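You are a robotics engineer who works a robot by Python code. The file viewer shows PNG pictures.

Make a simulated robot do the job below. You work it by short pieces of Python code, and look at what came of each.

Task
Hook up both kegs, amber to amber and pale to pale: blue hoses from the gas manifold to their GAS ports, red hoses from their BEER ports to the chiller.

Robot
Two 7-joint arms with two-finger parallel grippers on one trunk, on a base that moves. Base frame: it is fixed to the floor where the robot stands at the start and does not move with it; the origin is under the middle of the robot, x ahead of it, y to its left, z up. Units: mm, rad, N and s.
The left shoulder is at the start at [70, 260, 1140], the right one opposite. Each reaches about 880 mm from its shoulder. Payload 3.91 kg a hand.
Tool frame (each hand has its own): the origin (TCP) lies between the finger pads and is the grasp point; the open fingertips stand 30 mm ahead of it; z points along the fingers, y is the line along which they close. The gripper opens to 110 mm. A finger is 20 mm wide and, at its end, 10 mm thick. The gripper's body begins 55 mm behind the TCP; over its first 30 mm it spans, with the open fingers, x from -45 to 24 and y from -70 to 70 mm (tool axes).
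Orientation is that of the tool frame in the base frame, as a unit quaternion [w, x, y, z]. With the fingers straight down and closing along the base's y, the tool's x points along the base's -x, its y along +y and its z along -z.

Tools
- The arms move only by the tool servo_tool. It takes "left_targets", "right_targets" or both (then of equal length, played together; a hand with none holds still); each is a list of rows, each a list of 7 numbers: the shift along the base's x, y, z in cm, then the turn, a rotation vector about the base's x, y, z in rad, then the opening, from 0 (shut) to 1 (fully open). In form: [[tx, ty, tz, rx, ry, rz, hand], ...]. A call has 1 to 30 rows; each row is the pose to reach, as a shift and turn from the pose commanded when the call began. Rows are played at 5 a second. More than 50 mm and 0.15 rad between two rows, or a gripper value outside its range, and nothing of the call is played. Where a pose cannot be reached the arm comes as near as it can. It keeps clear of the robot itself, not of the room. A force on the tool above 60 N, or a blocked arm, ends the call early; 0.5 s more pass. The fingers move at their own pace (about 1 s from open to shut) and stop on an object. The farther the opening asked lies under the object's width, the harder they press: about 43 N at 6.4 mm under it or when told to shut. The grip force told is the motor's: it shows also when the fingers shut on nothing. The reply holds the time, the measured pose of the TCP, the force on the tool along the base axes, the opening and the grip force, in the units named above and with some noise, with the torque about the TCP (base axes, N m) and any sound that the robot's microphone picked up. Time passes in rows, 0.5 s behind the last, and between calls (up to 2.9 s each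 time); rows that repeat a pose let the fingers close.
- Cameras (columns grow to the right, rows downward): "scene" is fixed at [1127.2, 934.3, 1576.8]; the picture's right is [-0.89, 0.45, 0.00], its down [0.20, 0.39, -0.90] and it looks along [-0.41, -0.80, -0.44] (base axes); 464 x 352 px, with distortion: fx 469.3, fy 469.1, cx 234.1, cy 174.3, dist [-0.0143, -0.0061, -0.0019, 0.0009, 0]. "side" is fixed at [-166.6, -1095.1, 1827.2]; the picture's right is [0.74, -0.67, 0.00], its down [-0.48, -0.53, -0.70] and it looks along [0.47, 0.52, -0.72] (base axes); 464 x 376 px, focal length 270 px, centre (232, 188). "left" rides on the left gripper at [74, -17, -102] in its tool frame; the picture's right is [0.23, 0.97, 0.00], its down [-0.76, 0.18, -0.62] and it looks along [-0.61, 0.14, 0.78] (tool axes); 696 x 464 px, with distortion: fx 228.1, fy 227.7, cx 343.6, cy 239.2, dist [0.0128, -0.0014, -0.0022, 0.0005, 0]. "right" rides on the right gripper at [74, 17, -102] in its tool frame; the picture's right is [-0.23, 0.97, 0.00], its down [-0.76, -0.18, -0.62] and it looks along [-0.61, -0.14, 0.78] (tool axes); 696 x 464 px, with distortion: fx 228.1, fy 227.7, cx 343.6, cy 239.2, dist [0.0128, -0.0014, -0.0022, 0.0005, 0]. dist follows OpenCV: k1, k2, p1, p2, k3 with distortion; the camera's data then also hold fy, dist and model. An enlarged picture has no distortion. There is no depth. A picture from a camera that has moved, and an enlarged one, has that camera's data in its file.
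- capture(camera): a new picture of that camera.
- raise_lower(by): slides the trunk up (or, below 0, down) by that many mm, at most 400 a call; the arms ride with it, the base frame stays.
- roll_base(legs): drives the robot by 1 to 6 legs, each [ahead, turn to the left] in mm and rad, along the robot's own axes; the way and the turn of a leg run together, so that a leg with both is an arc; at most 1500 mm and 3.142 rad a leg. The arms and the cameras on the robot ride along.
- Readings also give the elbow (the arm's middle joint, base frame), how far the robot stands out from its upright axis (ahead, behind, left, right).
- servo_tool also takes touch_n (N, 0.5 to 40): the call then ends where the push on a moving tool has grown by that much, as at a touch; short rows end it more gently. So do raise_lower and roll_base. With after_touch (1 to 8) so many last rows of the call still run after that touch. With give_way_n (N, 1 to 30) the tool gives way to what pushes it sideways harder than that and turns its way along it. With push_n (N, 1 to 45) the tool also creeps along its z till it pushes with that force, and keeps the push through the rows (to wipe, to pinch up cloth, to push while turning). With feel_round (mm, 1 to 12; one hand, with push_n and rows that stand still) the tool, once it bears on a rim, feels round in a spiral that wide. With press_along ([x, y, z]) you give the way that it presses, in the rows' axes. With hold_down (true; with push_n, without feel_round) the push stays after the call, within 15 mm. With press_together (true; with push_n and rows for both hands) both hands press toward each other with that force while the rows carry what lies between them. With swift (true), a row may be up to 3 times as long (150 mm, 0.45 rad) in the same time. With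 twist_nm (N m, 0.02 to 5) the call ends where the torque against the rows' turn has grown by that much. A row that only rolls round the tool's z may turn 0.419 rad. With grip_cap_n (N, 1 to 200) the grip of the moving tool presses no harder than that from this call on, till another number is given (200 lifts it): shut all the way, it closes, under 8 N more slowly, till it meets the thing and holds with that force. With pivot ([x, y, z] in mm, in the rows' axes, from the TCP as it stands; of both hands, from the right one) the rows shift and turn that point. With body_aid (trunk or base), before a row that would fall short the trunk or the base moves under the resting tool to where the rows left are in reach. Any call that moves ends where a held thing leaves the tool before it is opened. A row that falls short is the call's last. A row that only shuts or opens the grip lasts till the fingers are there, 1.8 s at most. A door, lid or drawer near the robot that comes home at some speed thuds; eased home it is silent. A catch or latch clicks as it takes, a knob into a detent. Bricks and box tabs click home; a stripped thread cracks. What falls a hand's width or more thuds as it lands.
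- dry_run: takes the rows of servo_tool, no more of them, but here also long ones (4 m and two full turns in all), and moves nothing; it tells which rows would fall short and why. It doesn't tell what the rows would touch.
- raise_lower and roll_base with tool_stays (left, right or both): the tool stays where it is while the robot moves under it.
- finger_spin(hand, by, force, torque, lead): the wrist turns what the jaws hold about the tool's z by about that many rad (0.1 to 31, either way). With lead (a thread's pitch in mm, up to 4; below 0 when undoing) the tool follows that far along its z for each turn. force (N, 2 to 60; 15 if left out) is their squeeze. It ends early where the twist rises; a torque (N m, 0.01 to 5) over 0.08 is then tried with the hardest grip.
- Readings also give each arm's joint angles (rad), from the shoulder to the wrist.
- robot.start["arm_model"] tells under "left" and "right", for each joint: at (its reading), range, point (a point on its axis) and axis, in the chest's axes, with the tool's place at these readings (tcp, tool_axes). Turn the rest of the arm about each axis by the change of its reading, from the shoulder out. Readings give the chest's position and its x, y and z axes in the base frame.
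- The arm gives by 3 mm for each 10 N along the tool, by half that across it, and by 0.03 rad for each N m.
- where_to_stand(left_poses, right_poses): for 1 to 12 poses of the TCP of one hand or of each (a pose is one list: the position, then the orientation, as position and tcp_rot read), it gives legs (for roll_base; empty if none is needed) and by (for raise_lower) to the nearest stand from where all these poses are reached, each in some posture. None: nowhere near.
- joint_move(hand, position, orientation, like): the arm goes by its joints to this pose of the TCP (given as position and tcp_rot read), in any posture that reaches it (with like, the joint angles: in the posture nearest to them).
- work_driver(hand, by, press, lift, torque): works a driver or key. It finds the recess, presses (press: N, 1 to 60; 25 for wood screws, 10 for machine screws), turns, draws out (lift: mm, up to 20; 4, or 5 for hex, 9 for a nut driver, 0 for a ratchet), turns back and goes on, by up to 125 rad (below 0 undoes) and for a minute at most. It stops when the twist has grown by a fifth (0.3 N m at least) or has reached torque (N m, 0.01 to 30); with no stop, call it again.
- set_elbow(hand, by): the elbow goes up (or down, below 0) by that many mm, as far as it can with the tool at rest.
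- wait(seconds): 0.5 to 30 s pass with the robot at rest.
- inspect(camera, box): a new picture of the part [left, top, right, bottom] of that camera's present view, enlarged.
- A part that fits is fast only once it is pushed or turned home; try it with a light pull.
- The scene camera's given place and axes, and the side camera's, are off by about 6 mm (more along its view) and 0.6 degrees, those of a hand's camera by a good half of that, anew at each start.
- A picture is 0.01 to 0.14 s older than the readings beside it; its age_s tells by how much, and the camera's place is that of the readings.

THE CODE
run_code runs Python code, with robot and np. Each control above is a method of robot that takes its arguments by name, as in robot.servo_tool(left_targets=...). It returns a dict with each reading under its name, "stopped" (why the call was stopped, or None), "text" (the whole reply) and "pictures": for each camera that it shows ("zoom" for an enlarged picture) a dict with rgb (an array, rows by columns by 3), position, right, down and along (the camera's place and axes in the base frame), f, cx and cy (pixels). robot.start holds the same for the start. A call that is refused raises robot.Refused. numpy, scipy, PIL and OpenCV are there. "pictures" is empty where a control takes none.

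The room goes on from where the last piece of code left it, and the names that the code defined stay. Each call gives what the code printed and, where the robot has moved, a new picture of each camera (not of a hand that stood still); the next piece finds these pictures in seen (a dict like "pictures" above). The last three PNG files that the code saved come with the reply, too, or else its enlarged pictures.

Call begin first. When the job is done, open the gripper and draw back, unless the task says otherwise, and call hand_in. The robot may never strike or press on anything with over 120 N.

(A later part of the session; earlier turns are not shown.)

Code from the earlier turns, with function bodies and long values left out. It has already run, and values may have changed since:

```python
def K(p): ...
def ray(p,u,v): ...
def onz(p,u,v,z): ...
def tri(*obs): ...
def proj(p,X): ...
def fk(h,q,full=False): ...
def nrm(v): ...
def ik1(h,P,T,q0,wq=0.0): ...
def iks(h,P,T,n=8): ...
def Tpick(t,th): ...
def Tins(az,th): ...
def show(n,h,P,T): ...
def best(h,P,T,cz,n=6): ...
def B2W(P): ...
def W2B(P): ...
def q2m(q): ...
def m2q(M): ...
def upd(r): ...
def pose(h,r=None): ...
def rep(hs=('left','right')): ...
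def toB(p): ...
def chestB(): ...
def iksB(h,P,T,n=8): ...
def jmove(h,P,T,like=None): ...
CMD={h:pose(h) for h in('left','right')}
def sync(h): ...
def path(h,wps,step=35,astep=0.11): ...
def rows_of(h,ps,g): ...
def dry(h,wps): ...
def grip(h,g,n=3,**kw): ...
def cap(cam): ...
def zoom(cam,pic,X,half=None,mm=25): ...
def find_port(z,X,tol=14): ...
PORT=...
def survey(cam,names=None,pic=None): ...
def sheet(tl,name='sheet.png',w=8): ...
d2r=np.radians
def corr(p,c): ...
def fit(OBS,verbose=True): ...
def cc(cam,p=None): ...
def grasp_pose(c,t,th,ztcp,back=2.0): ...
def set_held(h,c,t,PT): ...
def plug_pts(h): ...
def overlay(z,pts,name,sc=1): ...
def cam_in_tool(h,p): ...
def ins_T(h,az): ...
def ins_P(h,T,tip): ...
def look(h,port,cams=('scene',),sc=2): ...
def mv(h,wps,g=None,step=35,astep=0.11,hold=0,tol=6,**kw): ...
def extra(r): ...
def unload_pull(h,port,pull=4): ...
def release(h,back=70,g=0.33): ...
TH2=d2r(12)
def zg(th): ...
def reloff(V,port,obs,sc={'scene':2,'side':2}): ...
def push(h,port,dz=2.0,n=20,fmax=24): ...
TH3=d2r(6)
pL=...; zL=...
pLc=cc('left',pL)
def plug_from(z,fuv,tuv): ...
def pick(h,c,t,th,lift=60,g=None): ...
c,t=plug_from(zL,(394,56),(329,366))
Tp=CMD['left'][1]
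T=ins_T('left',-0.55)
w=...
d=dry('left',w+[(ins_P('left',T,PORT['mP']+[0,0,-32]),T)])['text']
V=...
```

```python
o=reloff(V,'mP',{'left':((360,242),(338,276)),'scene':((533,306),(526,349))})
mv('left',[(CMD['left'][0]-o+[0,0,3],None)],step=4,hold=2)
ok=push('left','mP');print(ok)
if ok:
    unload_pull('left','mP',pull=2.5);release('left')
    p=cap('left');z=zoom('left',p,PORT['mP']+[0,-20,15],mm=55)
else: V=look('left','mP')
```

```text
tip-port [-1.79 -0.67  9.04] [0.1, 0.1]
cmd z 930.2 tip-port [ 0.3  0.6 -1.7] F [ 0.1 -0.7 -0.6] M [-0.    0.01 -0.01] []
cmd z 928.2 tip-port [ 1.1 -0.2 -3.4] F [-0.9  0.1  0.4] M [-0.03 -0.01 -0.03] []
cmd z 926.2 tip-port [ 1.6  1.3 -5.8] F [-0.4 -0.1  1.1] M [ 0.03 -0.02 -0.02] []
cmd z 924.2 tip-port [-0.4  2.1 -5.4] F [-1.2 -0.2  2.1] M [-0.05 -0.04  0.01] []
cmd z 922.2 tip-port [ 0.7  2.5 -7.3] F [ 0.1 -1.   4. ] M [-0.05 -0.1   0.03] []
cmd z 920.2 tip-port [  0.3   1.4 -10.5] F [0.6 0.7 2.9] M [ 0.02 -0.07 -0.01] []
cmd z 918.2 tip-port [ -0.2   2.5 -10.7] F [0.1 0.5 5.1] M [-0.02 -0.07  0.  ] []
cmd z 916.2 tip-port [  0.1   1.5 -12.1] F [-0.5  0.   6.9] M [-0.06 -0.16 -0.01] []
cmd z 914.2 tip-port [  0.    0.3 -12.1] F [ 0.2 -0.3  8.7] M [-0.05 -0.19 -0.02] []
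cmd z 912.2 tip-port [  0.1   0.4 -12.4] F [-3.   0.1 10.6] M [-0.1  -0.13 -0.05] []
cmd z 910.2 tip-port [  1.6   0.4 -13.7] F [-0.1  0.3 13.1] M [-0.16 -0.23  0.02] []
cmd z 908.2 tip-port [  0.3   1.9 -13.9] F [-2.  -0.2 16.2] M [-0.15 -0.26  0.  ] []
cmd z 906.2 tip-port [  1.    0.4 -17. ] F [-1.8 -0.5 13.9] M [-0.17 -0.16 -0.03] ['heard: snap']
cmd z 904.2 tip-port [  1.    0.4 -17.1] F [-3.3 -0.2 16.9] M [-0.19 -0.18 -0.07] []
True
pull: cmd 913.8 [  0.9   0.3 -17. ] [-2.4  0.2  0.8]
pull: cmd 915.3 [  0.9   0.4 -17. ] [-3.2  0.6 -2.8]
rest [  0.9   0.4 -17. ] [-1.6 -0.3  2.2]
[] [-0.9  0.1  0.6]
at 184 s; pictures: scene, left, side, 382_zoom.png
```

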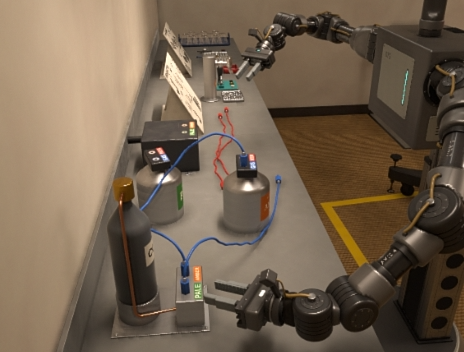

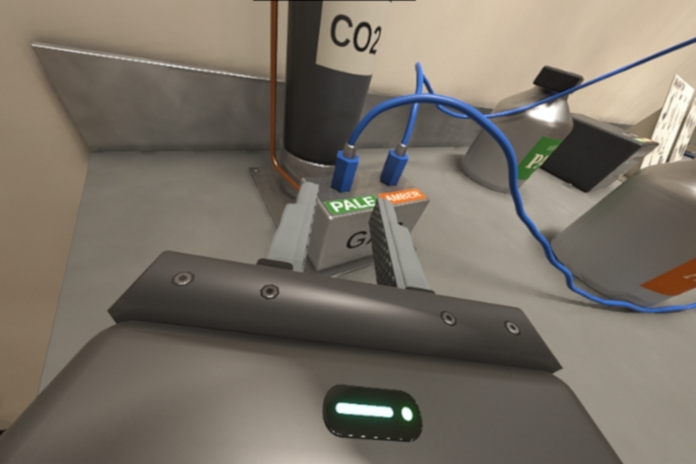

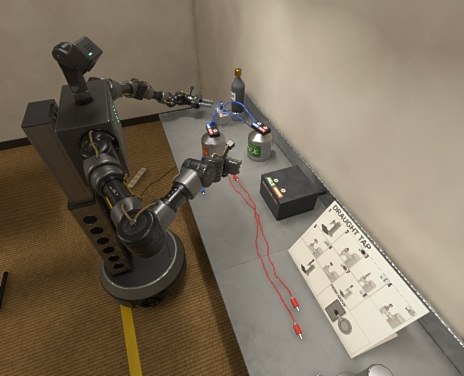

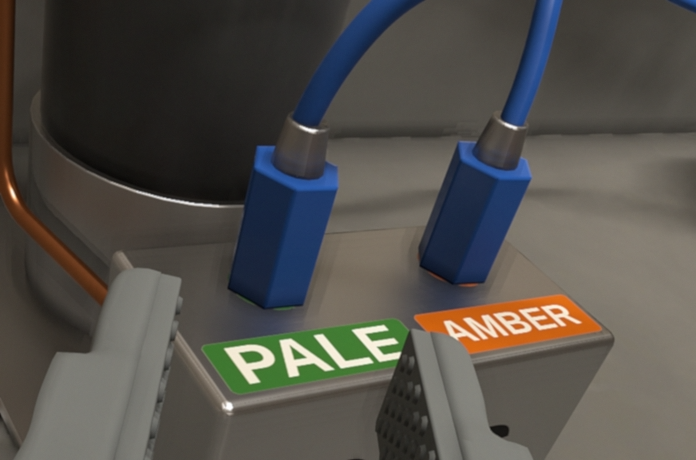

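```python
w=[([610,540,1020],None),([500,480,1150],Tins(-0.8,d2r(20)))]
d=dry('left',w)['text'];print(d)
if 'every row' in d: mv('left',w,hold=1)
r=upd(robot.raise_lower(by=110,tool_stays='both'))
pS=cc('scene',cap('scene'));X=onz(pS,278,179,830);print(X)
pR=cap('right');zR=cc('right',zoom('right',pR,X,mm=50));overlay(zR,[X],'a.png');rep()
```

```text
every row is in reach
[ 435.078 -132.364  830.   ]
left P [ 498.5  480.6 1148.9] z [ 0.657 -0.672 -0.342] x [ 0.241 -0.242  0.94 ] F [ 0.6 -0.5 -0.2] gap 36.4 grip 0.0 q [ 1.26  1.59 -1.66  1.79 -0.07  0.53 -1.89] elb [  90.  639. 1337.]
right P [ 520.9 -331.3 1151.3] z [ 0.607  0.62  -0.497] x [0.351 0.352 0.868] F [ 0.3  0.  -0.2] gap 36.5 grip 0.0 q [ 1.38  1.38 -1.61  2.1  -0.35  0.   -1.73] elb [ 168. -629. 1329.]
t 188.9 stopped None base [-0.3, 1.8, -0.369] chest [0.7, -0.3, 1348.2]
at 189 s; pictures: scene, left, side, a.png
```

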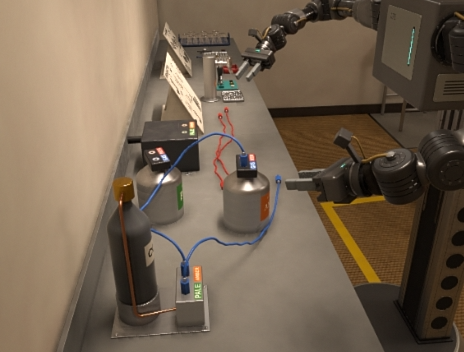

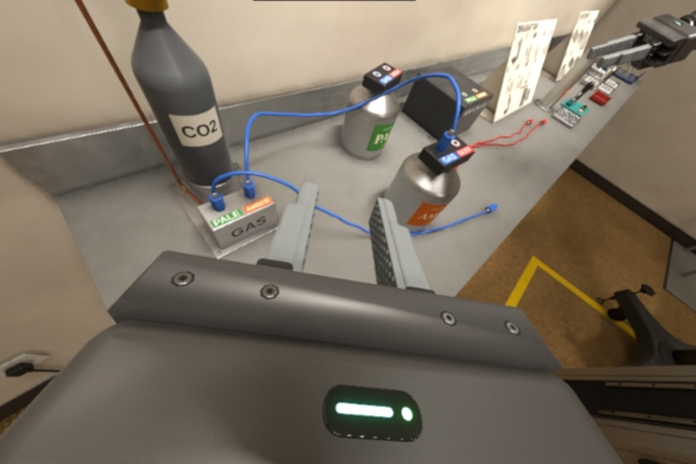

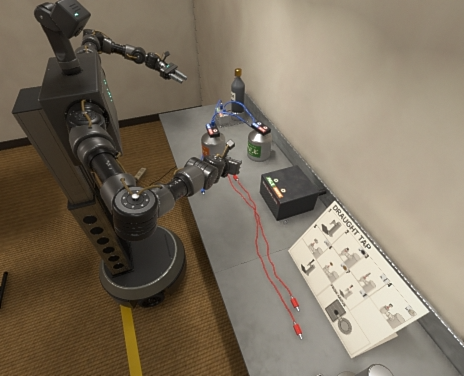

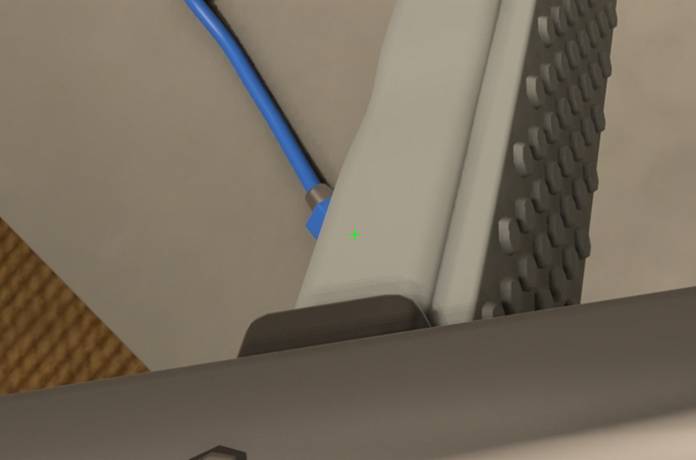

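```python
f_=onz(zR,316,190,830);t=nrm((f_-onz(zR,262,105,828))*[1,1,0]);c=f_+25*t;print(c,t)
P,T=grasp_pose(c,t,TH2,zg(TH2))
w=[([480,-190,1100],Tins(1.25,d2r(60))),(P+[0,0,75],T)]
d=dry('right',w+[(P,T)])['text'];print(d)
if 'every row' in d:
    mv('right',w,g=0.33,hold=2);rep(['right'])
    pR=cap('right');zR=cc('right',zoom('right',pR,c,mm=40));overlay(zR,[c+29.5*t,c-25.3*t],'a.png');
```

```text
[ 432.107 -132.931  830.   ] [-0.224 -0.975  0.   ]
every row is in reach
right P [ 434.9 -128.2  929. ] z [-0.039 -0.199 -0.979] x [ 0.228  0.952 -0.202] F [-0.9 -0.2  0.1] gap 36.5 grip 0.1 q [ 1.52  0.11 -2.11  1.75 -1.24 -0.09 -1.27] elb [ 443. -274. 1312.]
t 192.4 stopped None base [-0.3, 1.8, -0.369] chest [-0.4, -1.2, 1347.8]
at 192 s; pictures: scene, right, side, a.png
```

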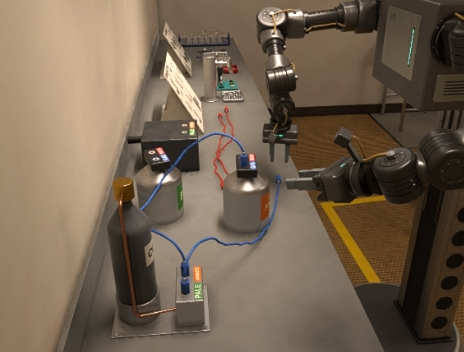

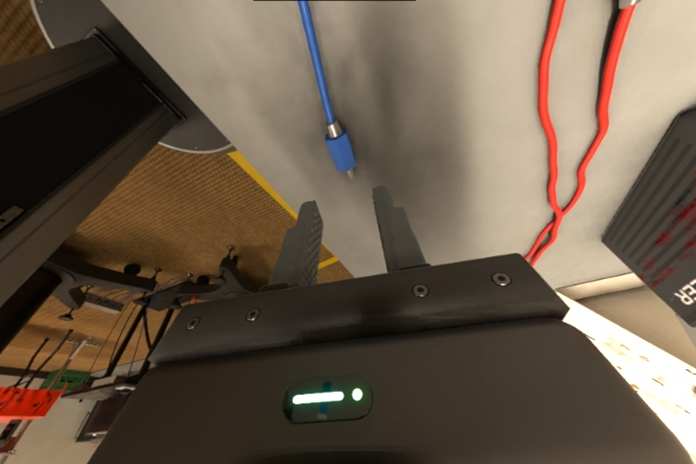

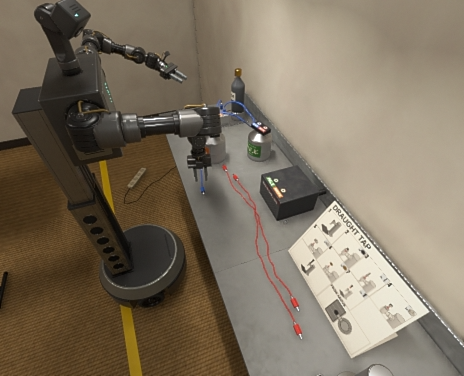

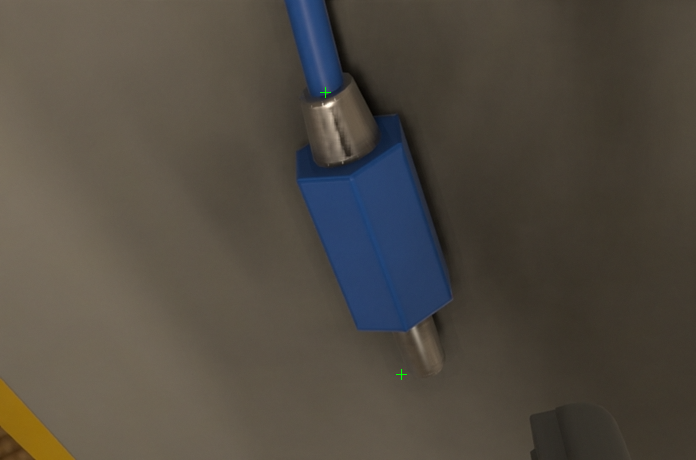

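```python
c,t=plug_from(zR,(326,86),(424,361))
ok=pick('right',c,t,TH2,lift=40)
if ok:
    T=ins_T('right',0.7)
    w=[([425,-60,980],CMD['right'][1]),([430,20,1080],Tins(1.3,d2r(60))),([470,80,1200],T)]
    d=dry('right',w+[([540,110,1290],T),([800,70,1260],T),(ins_P('right',T,PORT['pG']+[0,0,-30]),T)])['text'];print(d)
    if 'every row' in d:
        r=mv('right',w,step=20,astep=0.08,hold=2);rep(['right']);print(extra(r))
```

```text
len 54.2 c [ 434.9 -132.3  830. ] t [-0.14 -0.99  0.  ]
right P [ 437.8 -127.1  853.5] z [-0.025 -0.204 -0.979] x [ 0.14   0.969 -0.205] F [1.4 0.  0.2] gap 19.3 grip 43.0 q [ 1.38  0.06 -2.2   1.56 -1.14 -0.17 -1.47] elb [ 438. -256. 1256.]
t 198.2 stopped None base [-0.3, 1.8, -0.369] chest [0.3, 0.8, 1347.7]
{'c': array([-1.271,  0.   , 23.745]), 'a': array([-0.978,  0.   ,  0.208])}
right P [ 438.1 -125.6  894.2] z [-0.022 -0.204 -0.979] x [ 0.139  0.969 -0.205] F [-1.  -0.1  0.2] gap 19.3 grip 43.4 q [ 1.45  0.08 -2.15  1.66 -1.2  -0.14 -1.4 ] elb [ 445. -267. 1284.]
t 199.5 stopped None base [-0.3, 1.8, -0.369] chest [0.3, 0.9, 1347.7]
[]
every row is in reach
right P [ 470.5   78.  1200.6] z [ 0.752  0.627 -0.204] x [0.161 0.126 0.979] F [-0.1 -0.8  0.2] gap 19.3 grip 42.8 q [ 0.93  0.2  -1.54  2.25  0.87 -1.22 -2.83] elb [ 372. -302. 1123.]
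t 206.7 stopped None base [-0.3, 1.8, -0.369] chest [-0.1, -0.4, 1349.4]
[]
at 207 s; pictures: scene, right, side, held.png
```

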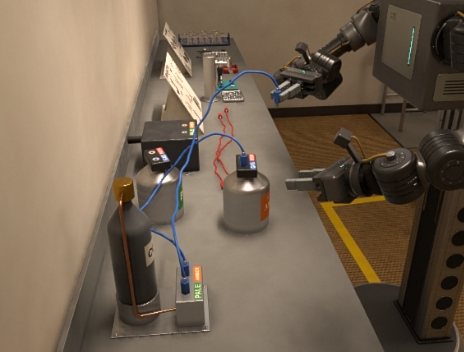

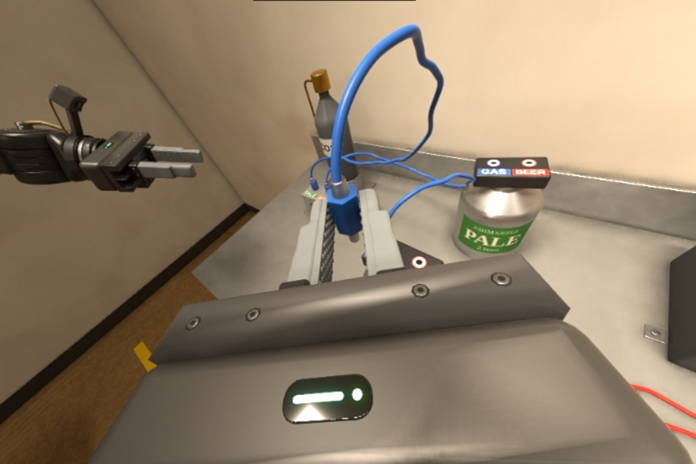

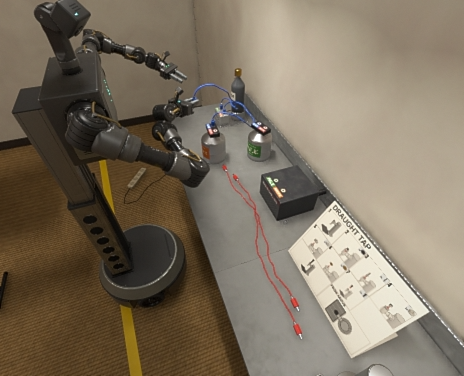

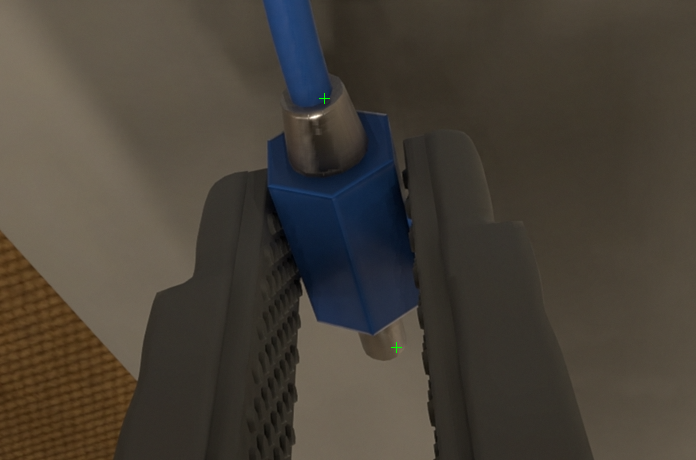

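```python
T=ins_T('right',0.65)
w=[([560,60,1230],T),(ins_P('right',T,PORT['pG']+[0,0,140]),T),(ins_P('right',T,PORT['pG']+[0,0,70]),T)]
d=dry('right',w+[(ins_P('right',T,PORT['pG']+[0,0,-30]),T)])['text'];print(d)
if 'every row' in d:
    r=mv('right',w,step=18,hold=2);rep(['right']);print(extra(r))
    pL=cap('left');z=zoom('left',pL,[780,200,1000],mm=260)
    z=zoom('scene',cap('scene'),[780,200,1020],mm=220)
```

```text
every row is in reach
right P [ 806.1   50.  1127.7] z [ 0.783  0.589 -0.2  ] x [0.163 0.116 0.98 ] F [-0.1  0.1 -0.5] gap 19.3 grip 43.6 q [ 1.18  0.09 -1.35  0.91 -0.04 -0.18 -1.96] elb [ 424. -262. 1212.]
t 212.4 stopped None base [-0.3, 1.8, -0.369] chest [-0.1, -0.2, 1349.2]
[]
at 212 s; pictures: scene, right, side, 409_zoom.png, 411_zoom.png
```

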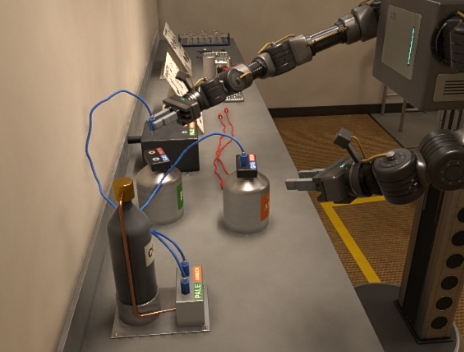

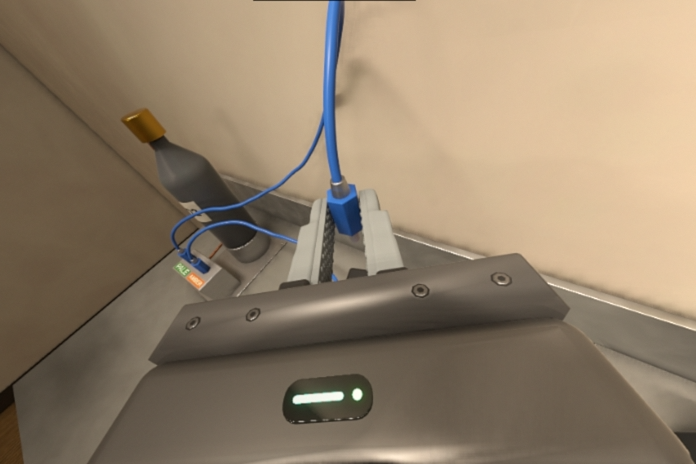

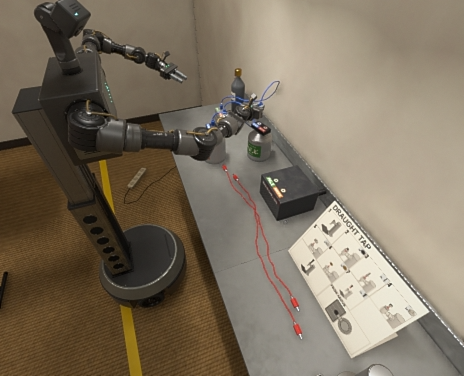

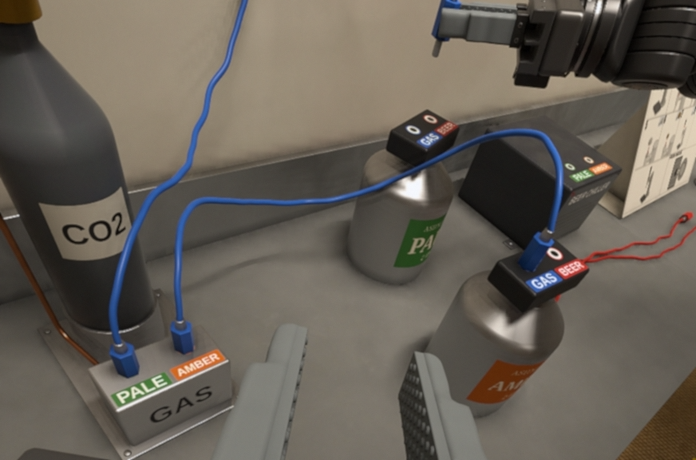

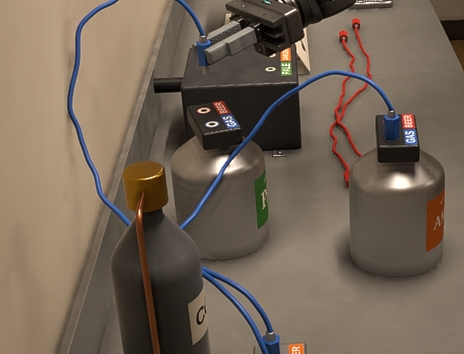

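```python
r=mv('right',[(ins_P('right',T,PORT['pG']+[0,0,7]),T)],step=10,hold=3);rep(['right'])
V=look('right','pG',('scene','left'))
```

```text
right P [ 806.5   50.4 1063.8] z [ 0.785  0.587 -0.201] x [0.164 0.117 0.98 ] F [1.1 0.7 0.6] gap 19.3 grip 43.2 q [ 1.1   0.01 -1.38  0.71  0.06 -0.04 -2.  ] elb [ 409. -234. 1184.]
t 214.5 stopped None base [-0.3, 1.8, -0.369] chest [-0.2, -0.3, 1349.2]
right port [[379.7 286.5]] found None tip [[372.4 243. ]]
scene port [[264.5 175. ]] found None tip [[259.8 158.7]]
left port [[353. 260.]] found None tip [[357.8 232.4]]
[  73.93    16.763 -102.773] tip-port [1.4 0.3 8.6]
at 215 s; pictures: scene, right, side, v_right.png, v_scene.png, v_left.png
```

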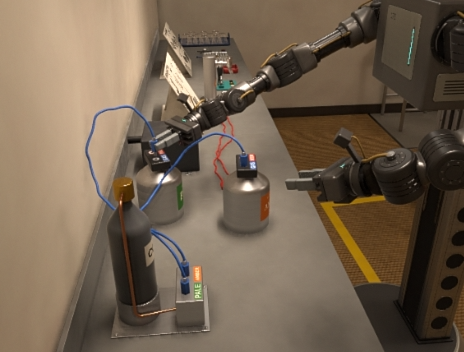

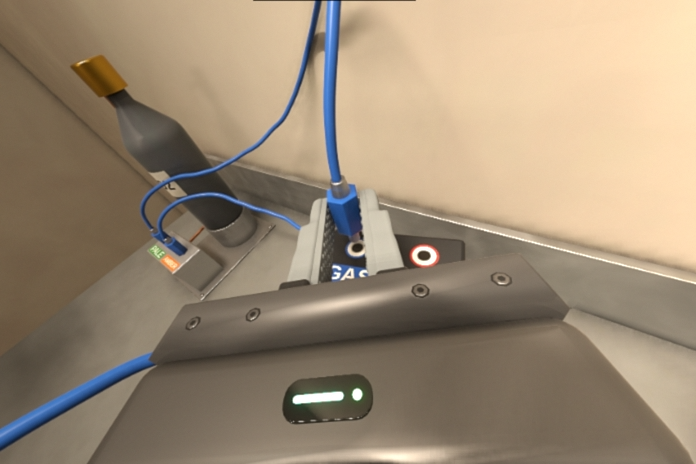

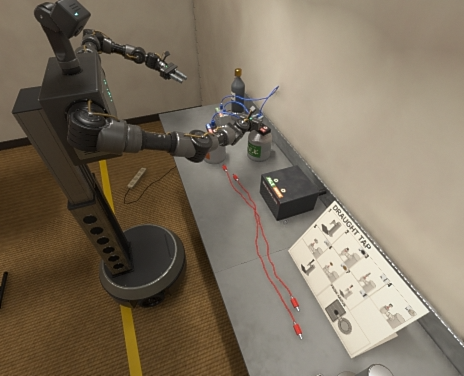

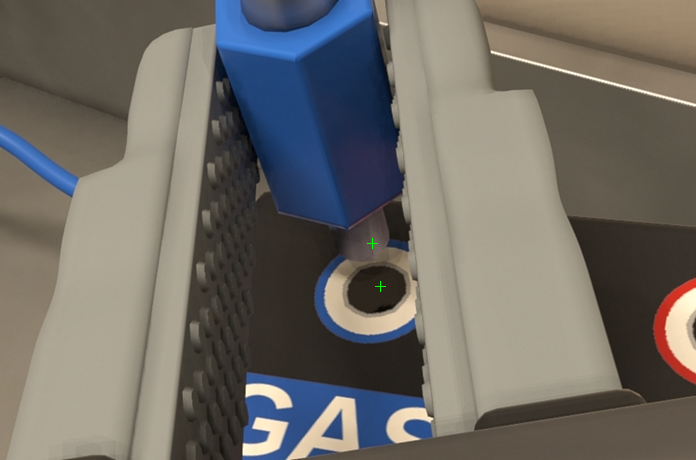

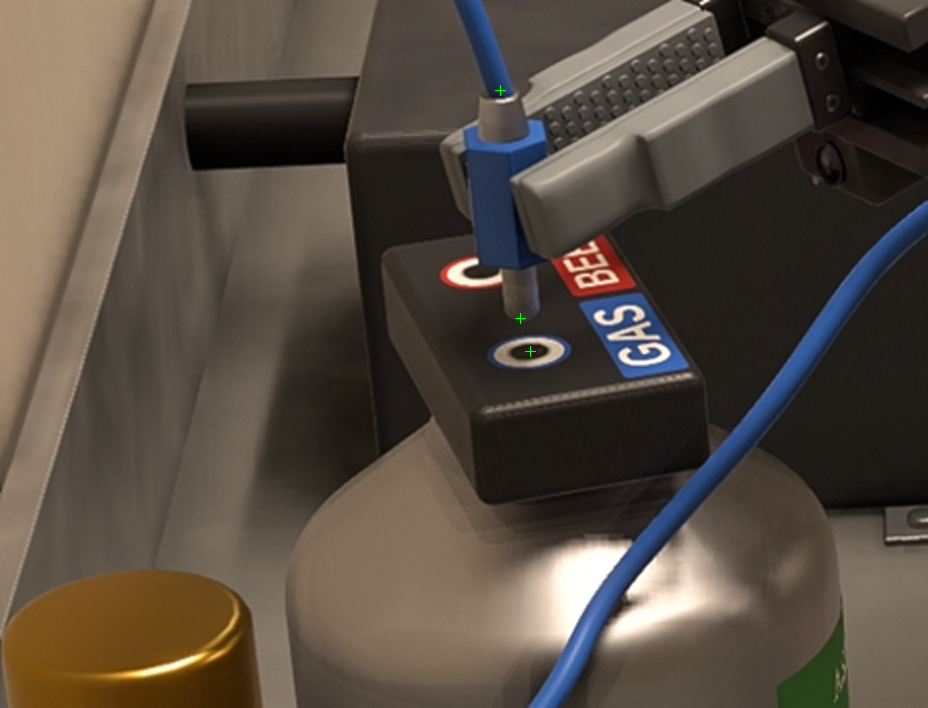

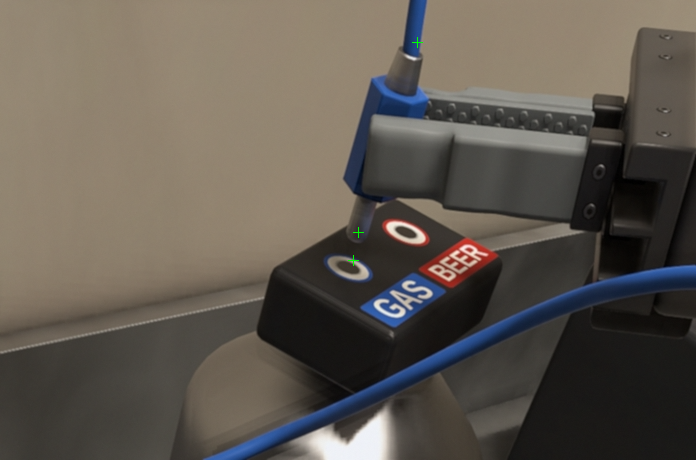

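```python
o=reloff(V,'pG',{'right':((364,237),(378,289)),'scene':((521.5,311),(529,352)),'left':((357,234),(348,268))})
mv('right',[(CMD['right'][0]-o+[0,0,3],None)],step=4,hold=2)
ok=push('right','pG');print(ok)
if ok:
    unload_pull('right','pG',pull=2.5);release('right')
    p=cap('right');z=zoom('right',p,PORT['pG']+[0,-10,15],mm=55)
else: V=look('right','pG',('scene','left'))
```

```text
tip-port [ 0.69  0.4  11.05] [0.2, 0.2, 0.3]
cmd z 1052.3 tip-port [ 1.  -1.5 -1.7] F [-0.6 -0.4  0.2] M [-0.03 -0.01 -0.03] []
cmd z 1050.3 tip-port [ 0.4 -1.6 -4. ] F [-0.6 -0.2 -0.1] M [0.01 0.03 0.  ] []
cmd z 1048.3 tip-port [ 1.3 -1.7 -4.5] F [-1.1 -1.4  1. ] M [-0.02  0.03 -0.02] []
cmd z 1046.3 tip-port [-0.7 -0.4 -5.8] F [-1.  -1.3  3.3] M [-0.   -0.04 -0.01] []
cmd z 1044.3 tip-port [ 0.6 -0.7 -7. ] F [-2.5 -1.8  5.1] M [ 0.01 -0.02  0.01] []
cmd z 1042.3 tip-port [ 0.7 -0.7 -8.7] F [-3.2 -1.4  3.5] M [0.01 0.03 0.05] []
cmd z 1040.3 tip-port [  0.1  -2.1 -10. ] F [-2.4 -0.2  4.4] M [ 0.06 -0.03  0.01] []
cmd z 1038.3 tip-port [  0.   -2.1 -10.3] F [-2.3 -1.5  6.5] M [ 0.1  -0.08  0.01] []
cmd z 1036.3 tip-port [ -0.5  -0.  -12.4] F [-3.2 -1.9  8.6] M [ 0.08 -0.13  0.05] []
cmd z 1034.3 tip-port [ -0.4  -0.1 -12.8] F [-1.6 -1.4 11. ] M [ 0.11 -0.11 -0.02] []
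cmd z 1032.3 tip-port [  0.6  -1.6 -14. ] F [-3.2 -1.2 13. ] M [ 0.12 -0.15  0.  ] []
cmd z 1030.3 tip-port [  0.6  -1.6 -14.4] F [-1.5 -3.  14.2] M [ 0.15 -0.19 -0.01] []
cmd z 1028.3 tip-port [  0.4  -2.3 -16.2] F [-1.1 -0.7 12.5] M [ 0.12 -0.15 -0.03] ['heard: snap']
cmd z 1026.3 tip-port [  0.3  -2.2 -16.3] F [-2.3 -1.2 14.9] M [ 0.13 -0.14  0.02] []
True
pull: cmd 1038.5 [  0.3  -0.4 -16.7] [-1.9 -0.9 -3.1]
rest [  0.4  -0.3 -16.7] [-1.5 -0.6 -4. ]
[] [-0.3 -0.1 -0.8]
at 231 s; pictures: scene, right, side, 442_zoom.png
```

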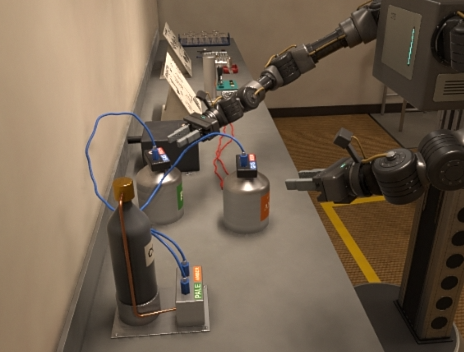

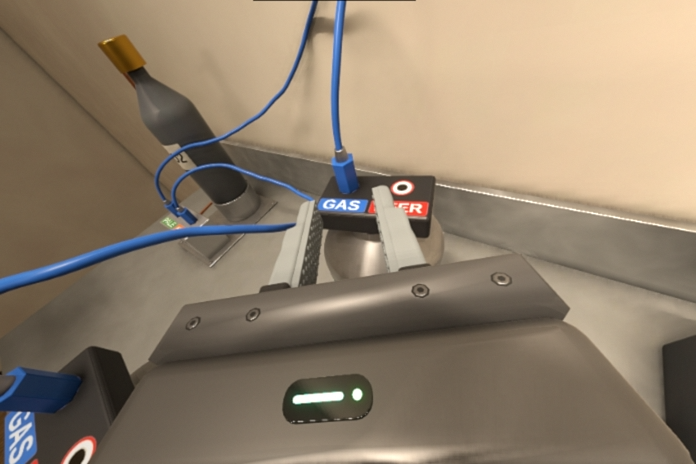

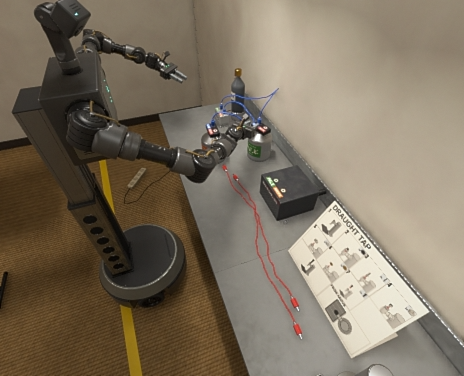

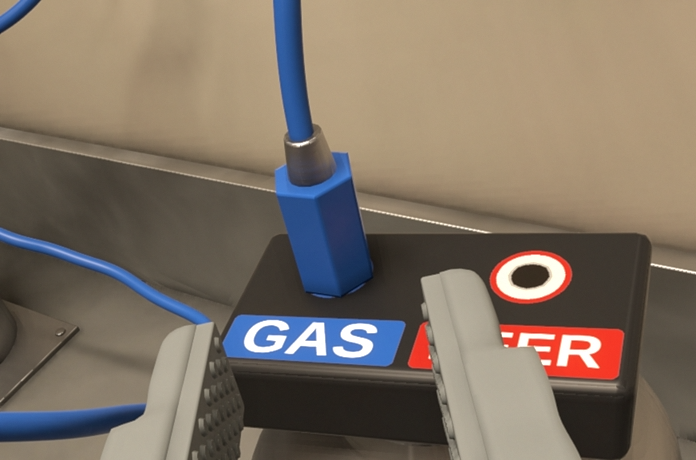

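```python
w=[([710,-70,1100],None),([620,-220,1090],Tins(0.3,d2r(35))),([590,-260,1080],Tins(0.15,d2r(60)))]
d=dry('right',w)['text'];print(d)
if 'every row' in d:
    mv('right',w,hold=2,g=0.9);rep(['right'])
    pR=cap('right');z1=cc('right',zoom('right',pR,[590,-380,825],mm=90));z2=cc('right',zoom('right',pR,[590,-90,825],mm=90))
    z3=cc('side',zoom('side',cap('side'),[590,-380,825],mm=70))
```

```text
every row is in reach
right P [ 591.6 -261.9 1082.7] z [ 0.504  0.071 -0.861] x [0.853 0.118 0.509] F [-0.5  0.5  0.3] gap 99.5 grip 0.1 q [ 1.42  0.75 -1.43  1.89 -1.31 -0.53 -0.68] elb [ 363. -498. 1308.]
t 234.7 stopped None base [-0.3, 1.8, -0.369] chest [0.4, -0.6, 1348.3]
at 235 s; pictures: scene, right, side, 447_zoom.png, 448_zoom.png, 450_zoom.png
```

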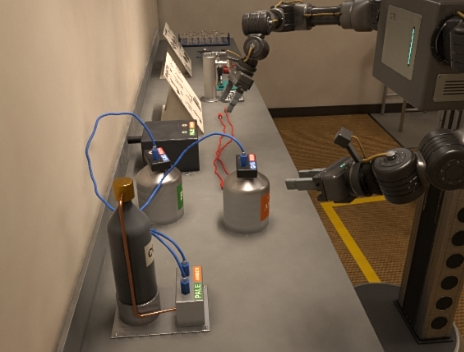

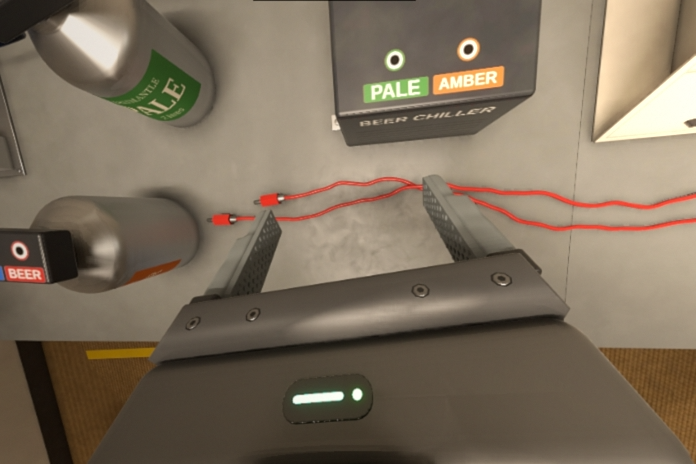

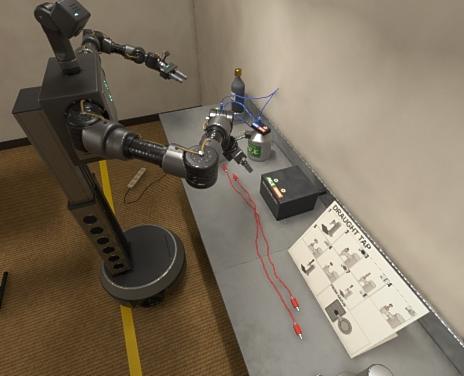

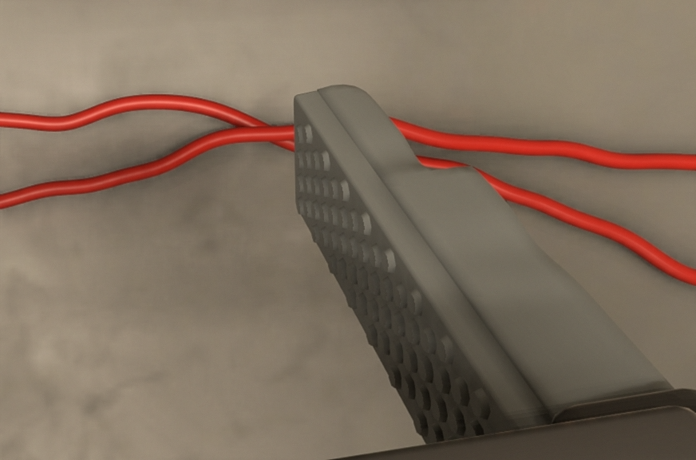

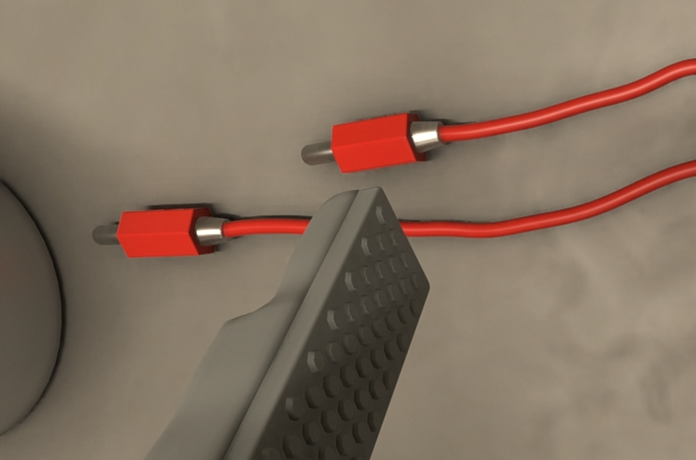

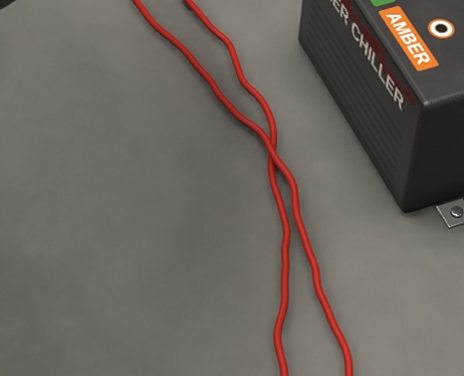

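```python
c,t=plug_from(z2,(220,230),(99,235))
cB,tB=plug_from(z2,(438,134),(309,154))
TH4=d2r(18)
P,T=grasp_pose(c,t,TH4,zg(TH4))
w=[([590,-200,1050],Tins(-0.8,d2r(80))),([580,-110,980],T),(P+[0,-10,70],T)]
d=dry('right',w+[(P,T)])['text'];print(d)
if 'every row' in d:
    mv('right',w,g=0.33,hold=2);rep(['right'])
    pR=cap('right');zR=cc('right',zoom('right',pR,c,mm=40));overlay(zR,[c+29.5*t,c-25.3*t],'a.png');
```

```text
len 51.7 c [595.2 -12.8 830. ] t [0.014 1.    0.   ]
len 52.4 c [ 624.4 -105.2  830. ] t [-0.082  0.997  0.   ]
every row is in reach
right P [596.3 -33.5 924.2] z [ 0.     0.304 -0.953] x [-0.02  -0.953 -0.304] F [0.6 0.  0. ] gap 36.6 grip 0.1 q [ 1.35  0.1  -1.82  1.03 -0.97  0.12  0.97] elb [ 437. -270. 1261.]
t 239.7 stopped None base [-0.3, 1.8, -0.369] chest [0.3, 0.1, 1351.9]
at 240 s; pictures: scene, right, side, a.png
```

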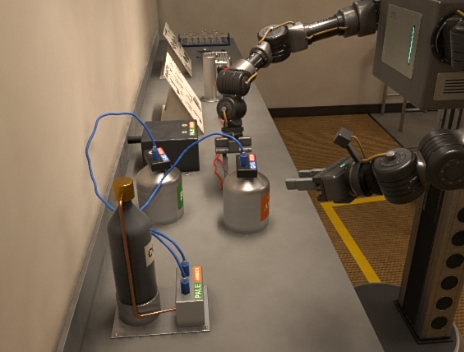

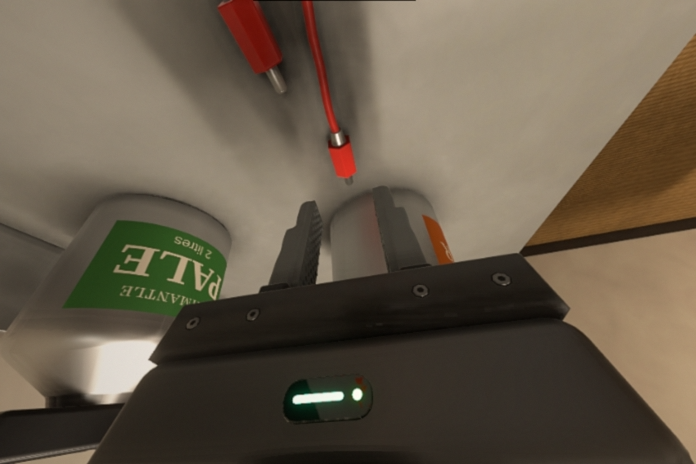

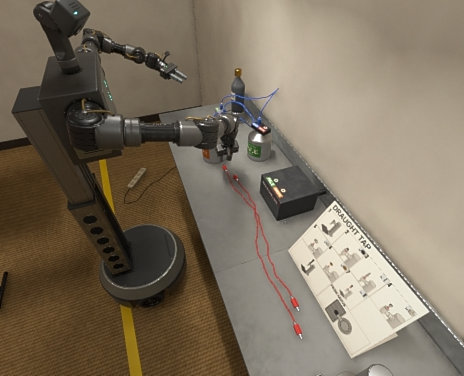

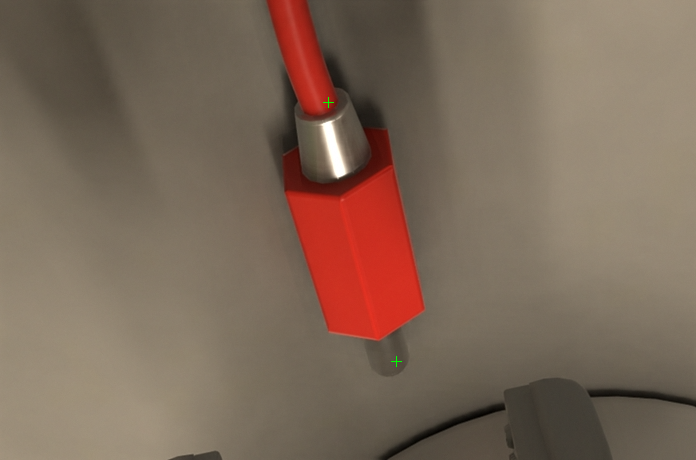

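```python
c,t=plug_from(zR,(322,104),(389,360))
ok=pick('right',c,t,TH4,lift=60)
if ok:
    T=ins_T('right',0.35);Tp=CMD['right'][1]
    w=[([590,-70,1010],Tp),([630,-90,1100],T)]
    d=dry('right',w+[(ins_P('right',T,PORT['pB']+[0,0,60]),T),(ins_P('right',T,PORT['pB']+[0,0,-30]),T)])['text'];print(d)
```

```text
len 54.1 c [596.3 -13.  830. ] t [0.019 1.    0.   ]
right P [597.3 -22.  853.6] z [ 0.     0.304 -0.953] x [-0.02  -0.953 -0.304] F [0.5 0.7 0. ] gap 19.6 grip 43.1 q [ 1.23 -0.01 -1.89  0.75 -0.88  0.19  0.86] elb [ 423. -227. 1216.]
t 245.4 stopped None base [-0.3, 1.8, -0.369] chest [0.7, 0.6, 1351.9]
{'c': array([-1.596,  0.   , 24.819]), 'a': array([-0.951,  0.   ,  0.309])}
right P [598.2 -23.5 915.9] z [ 0.     0.304 -0.953] x [-0.02  -0.953 -0.304] F [ 0.1 -0.3 -0.5] gap 19.6 grip 43.1 q [ 1.32  0.07 -1.8   0.96 -0.98  0.12  0.94] elb [ 438. -253. 1251.]
t 246.9 stopped None base [-0.3, 1.8, -0.369] chest [0.7, 0.6, 1351.9]
[]
every row is in reach
at 247 s; pictures: scene, right, side, held.png
```

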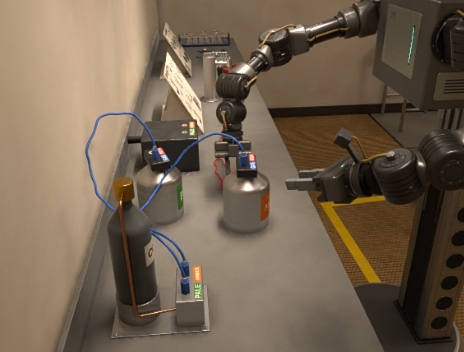

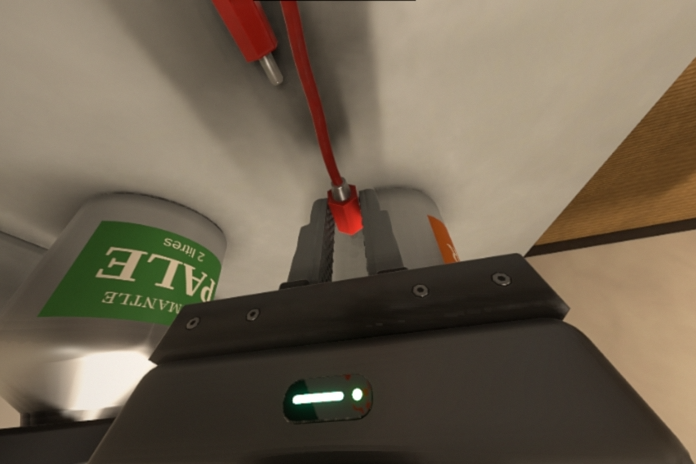

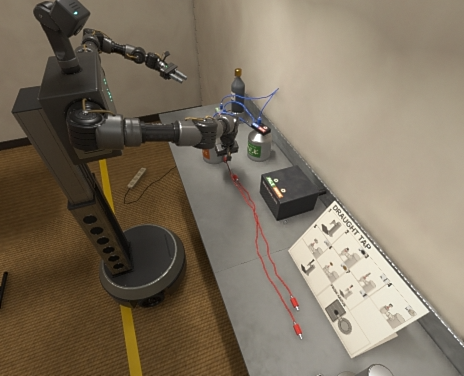

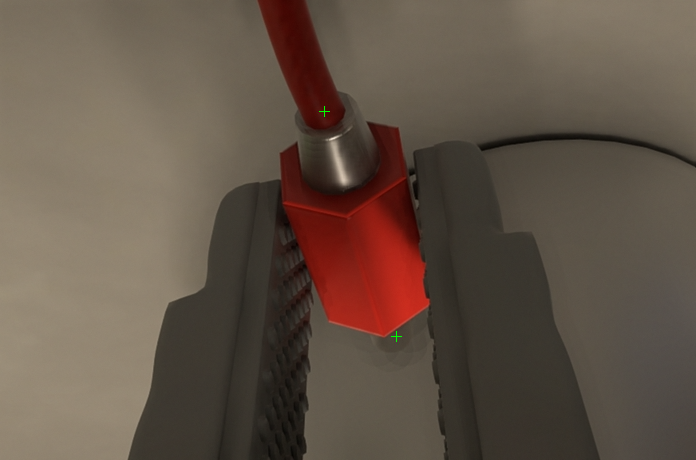

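```python
r=mv('right',w,step=15,astep=0.08,hold=2);rep(['right']);print(extra(r))
z=zoom('side',cap('side'),[600,-350,900],mm=330)
```

```text
right P [ 630.5  -90.7 1103. ] z [ 0.896  0.324 -0.305] x [0.288 0.1   0.953] F [-0.2  0.5  0.1] gap 19.6 grip 43.4 q [ 1.75  0.3  -2.57  1.92  0.49 -1.09 -1.2 ] elb [ 436. -355. 1386.]
t 255.8 stopped None base [-0.3, 1.8, -0.369] chest [1.4, 0.0, 1346.2]
[]
at 256 s; pictures: scene, right, side, 468_zoom.png
```

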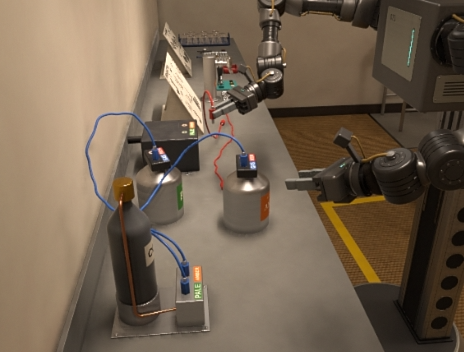

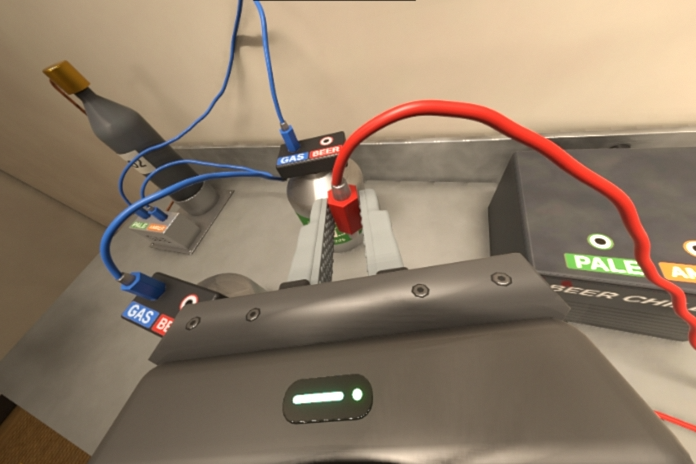

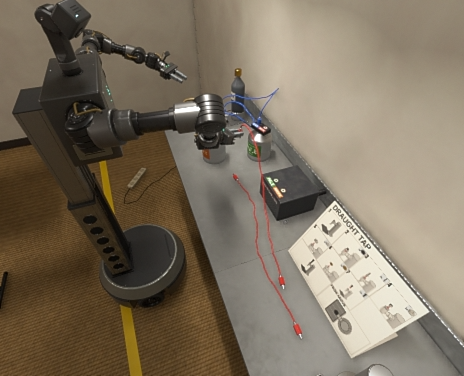

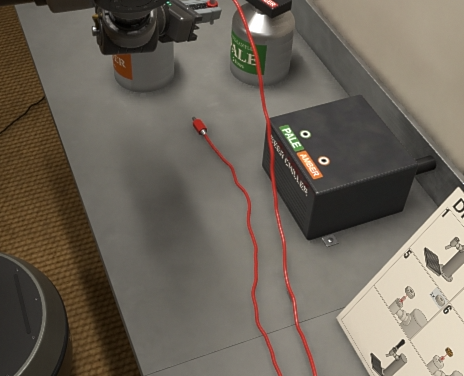

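```python
w=[(ins_P('right',T,PORT['pB']+[-25,-10,50]),T),(ins_P('right',T,PORT['pB']+[0,0,30]),T),(ins_P('right',T,PORT['pB']+[0,0,7]),T)]
d=dry('right',w+[(ins_P('right',T,PORT['pB']+[0,0,-30]),T)])['text'];print(d)
if 'every row' in d:
    r=mv('right',w,step=12,hold=3);rep(['right']);print(extra(r))
    V=look('right','pB',('scene','left'))
```

```text
every row is in reach
right P [ 817.3    7.6 1066.9] z [ 0.896  0.323 -0.305] x [0.288 0.099 0.952] F [-0.8  0.4 -0.1] gap 19.6 grip 42.6 q [ 1.39  0.01 -2.1   0.85  0.06 -0.48 -1.16] elb [ 440. -237. 1268.]
t 262.6 stopped None base [-0.3, 1.8, -0.369] chest [0.2, 0.2, 1351.8]
[]
right port [[377.7 279.2]] found None tip [[375.3 239.5]]
scene port [[264.7 171. ]] found None tip [[260.  153.9]]
left port [[350.8 259.2]] found None tip [[357.8 231.7]]
[  75.585   16.693 -101.406] tip-port [ 1.5 -0.8  8.7]
at 263 s; pictures: scene, right, side, v_right.png, v_scene.png, v_left.png
```

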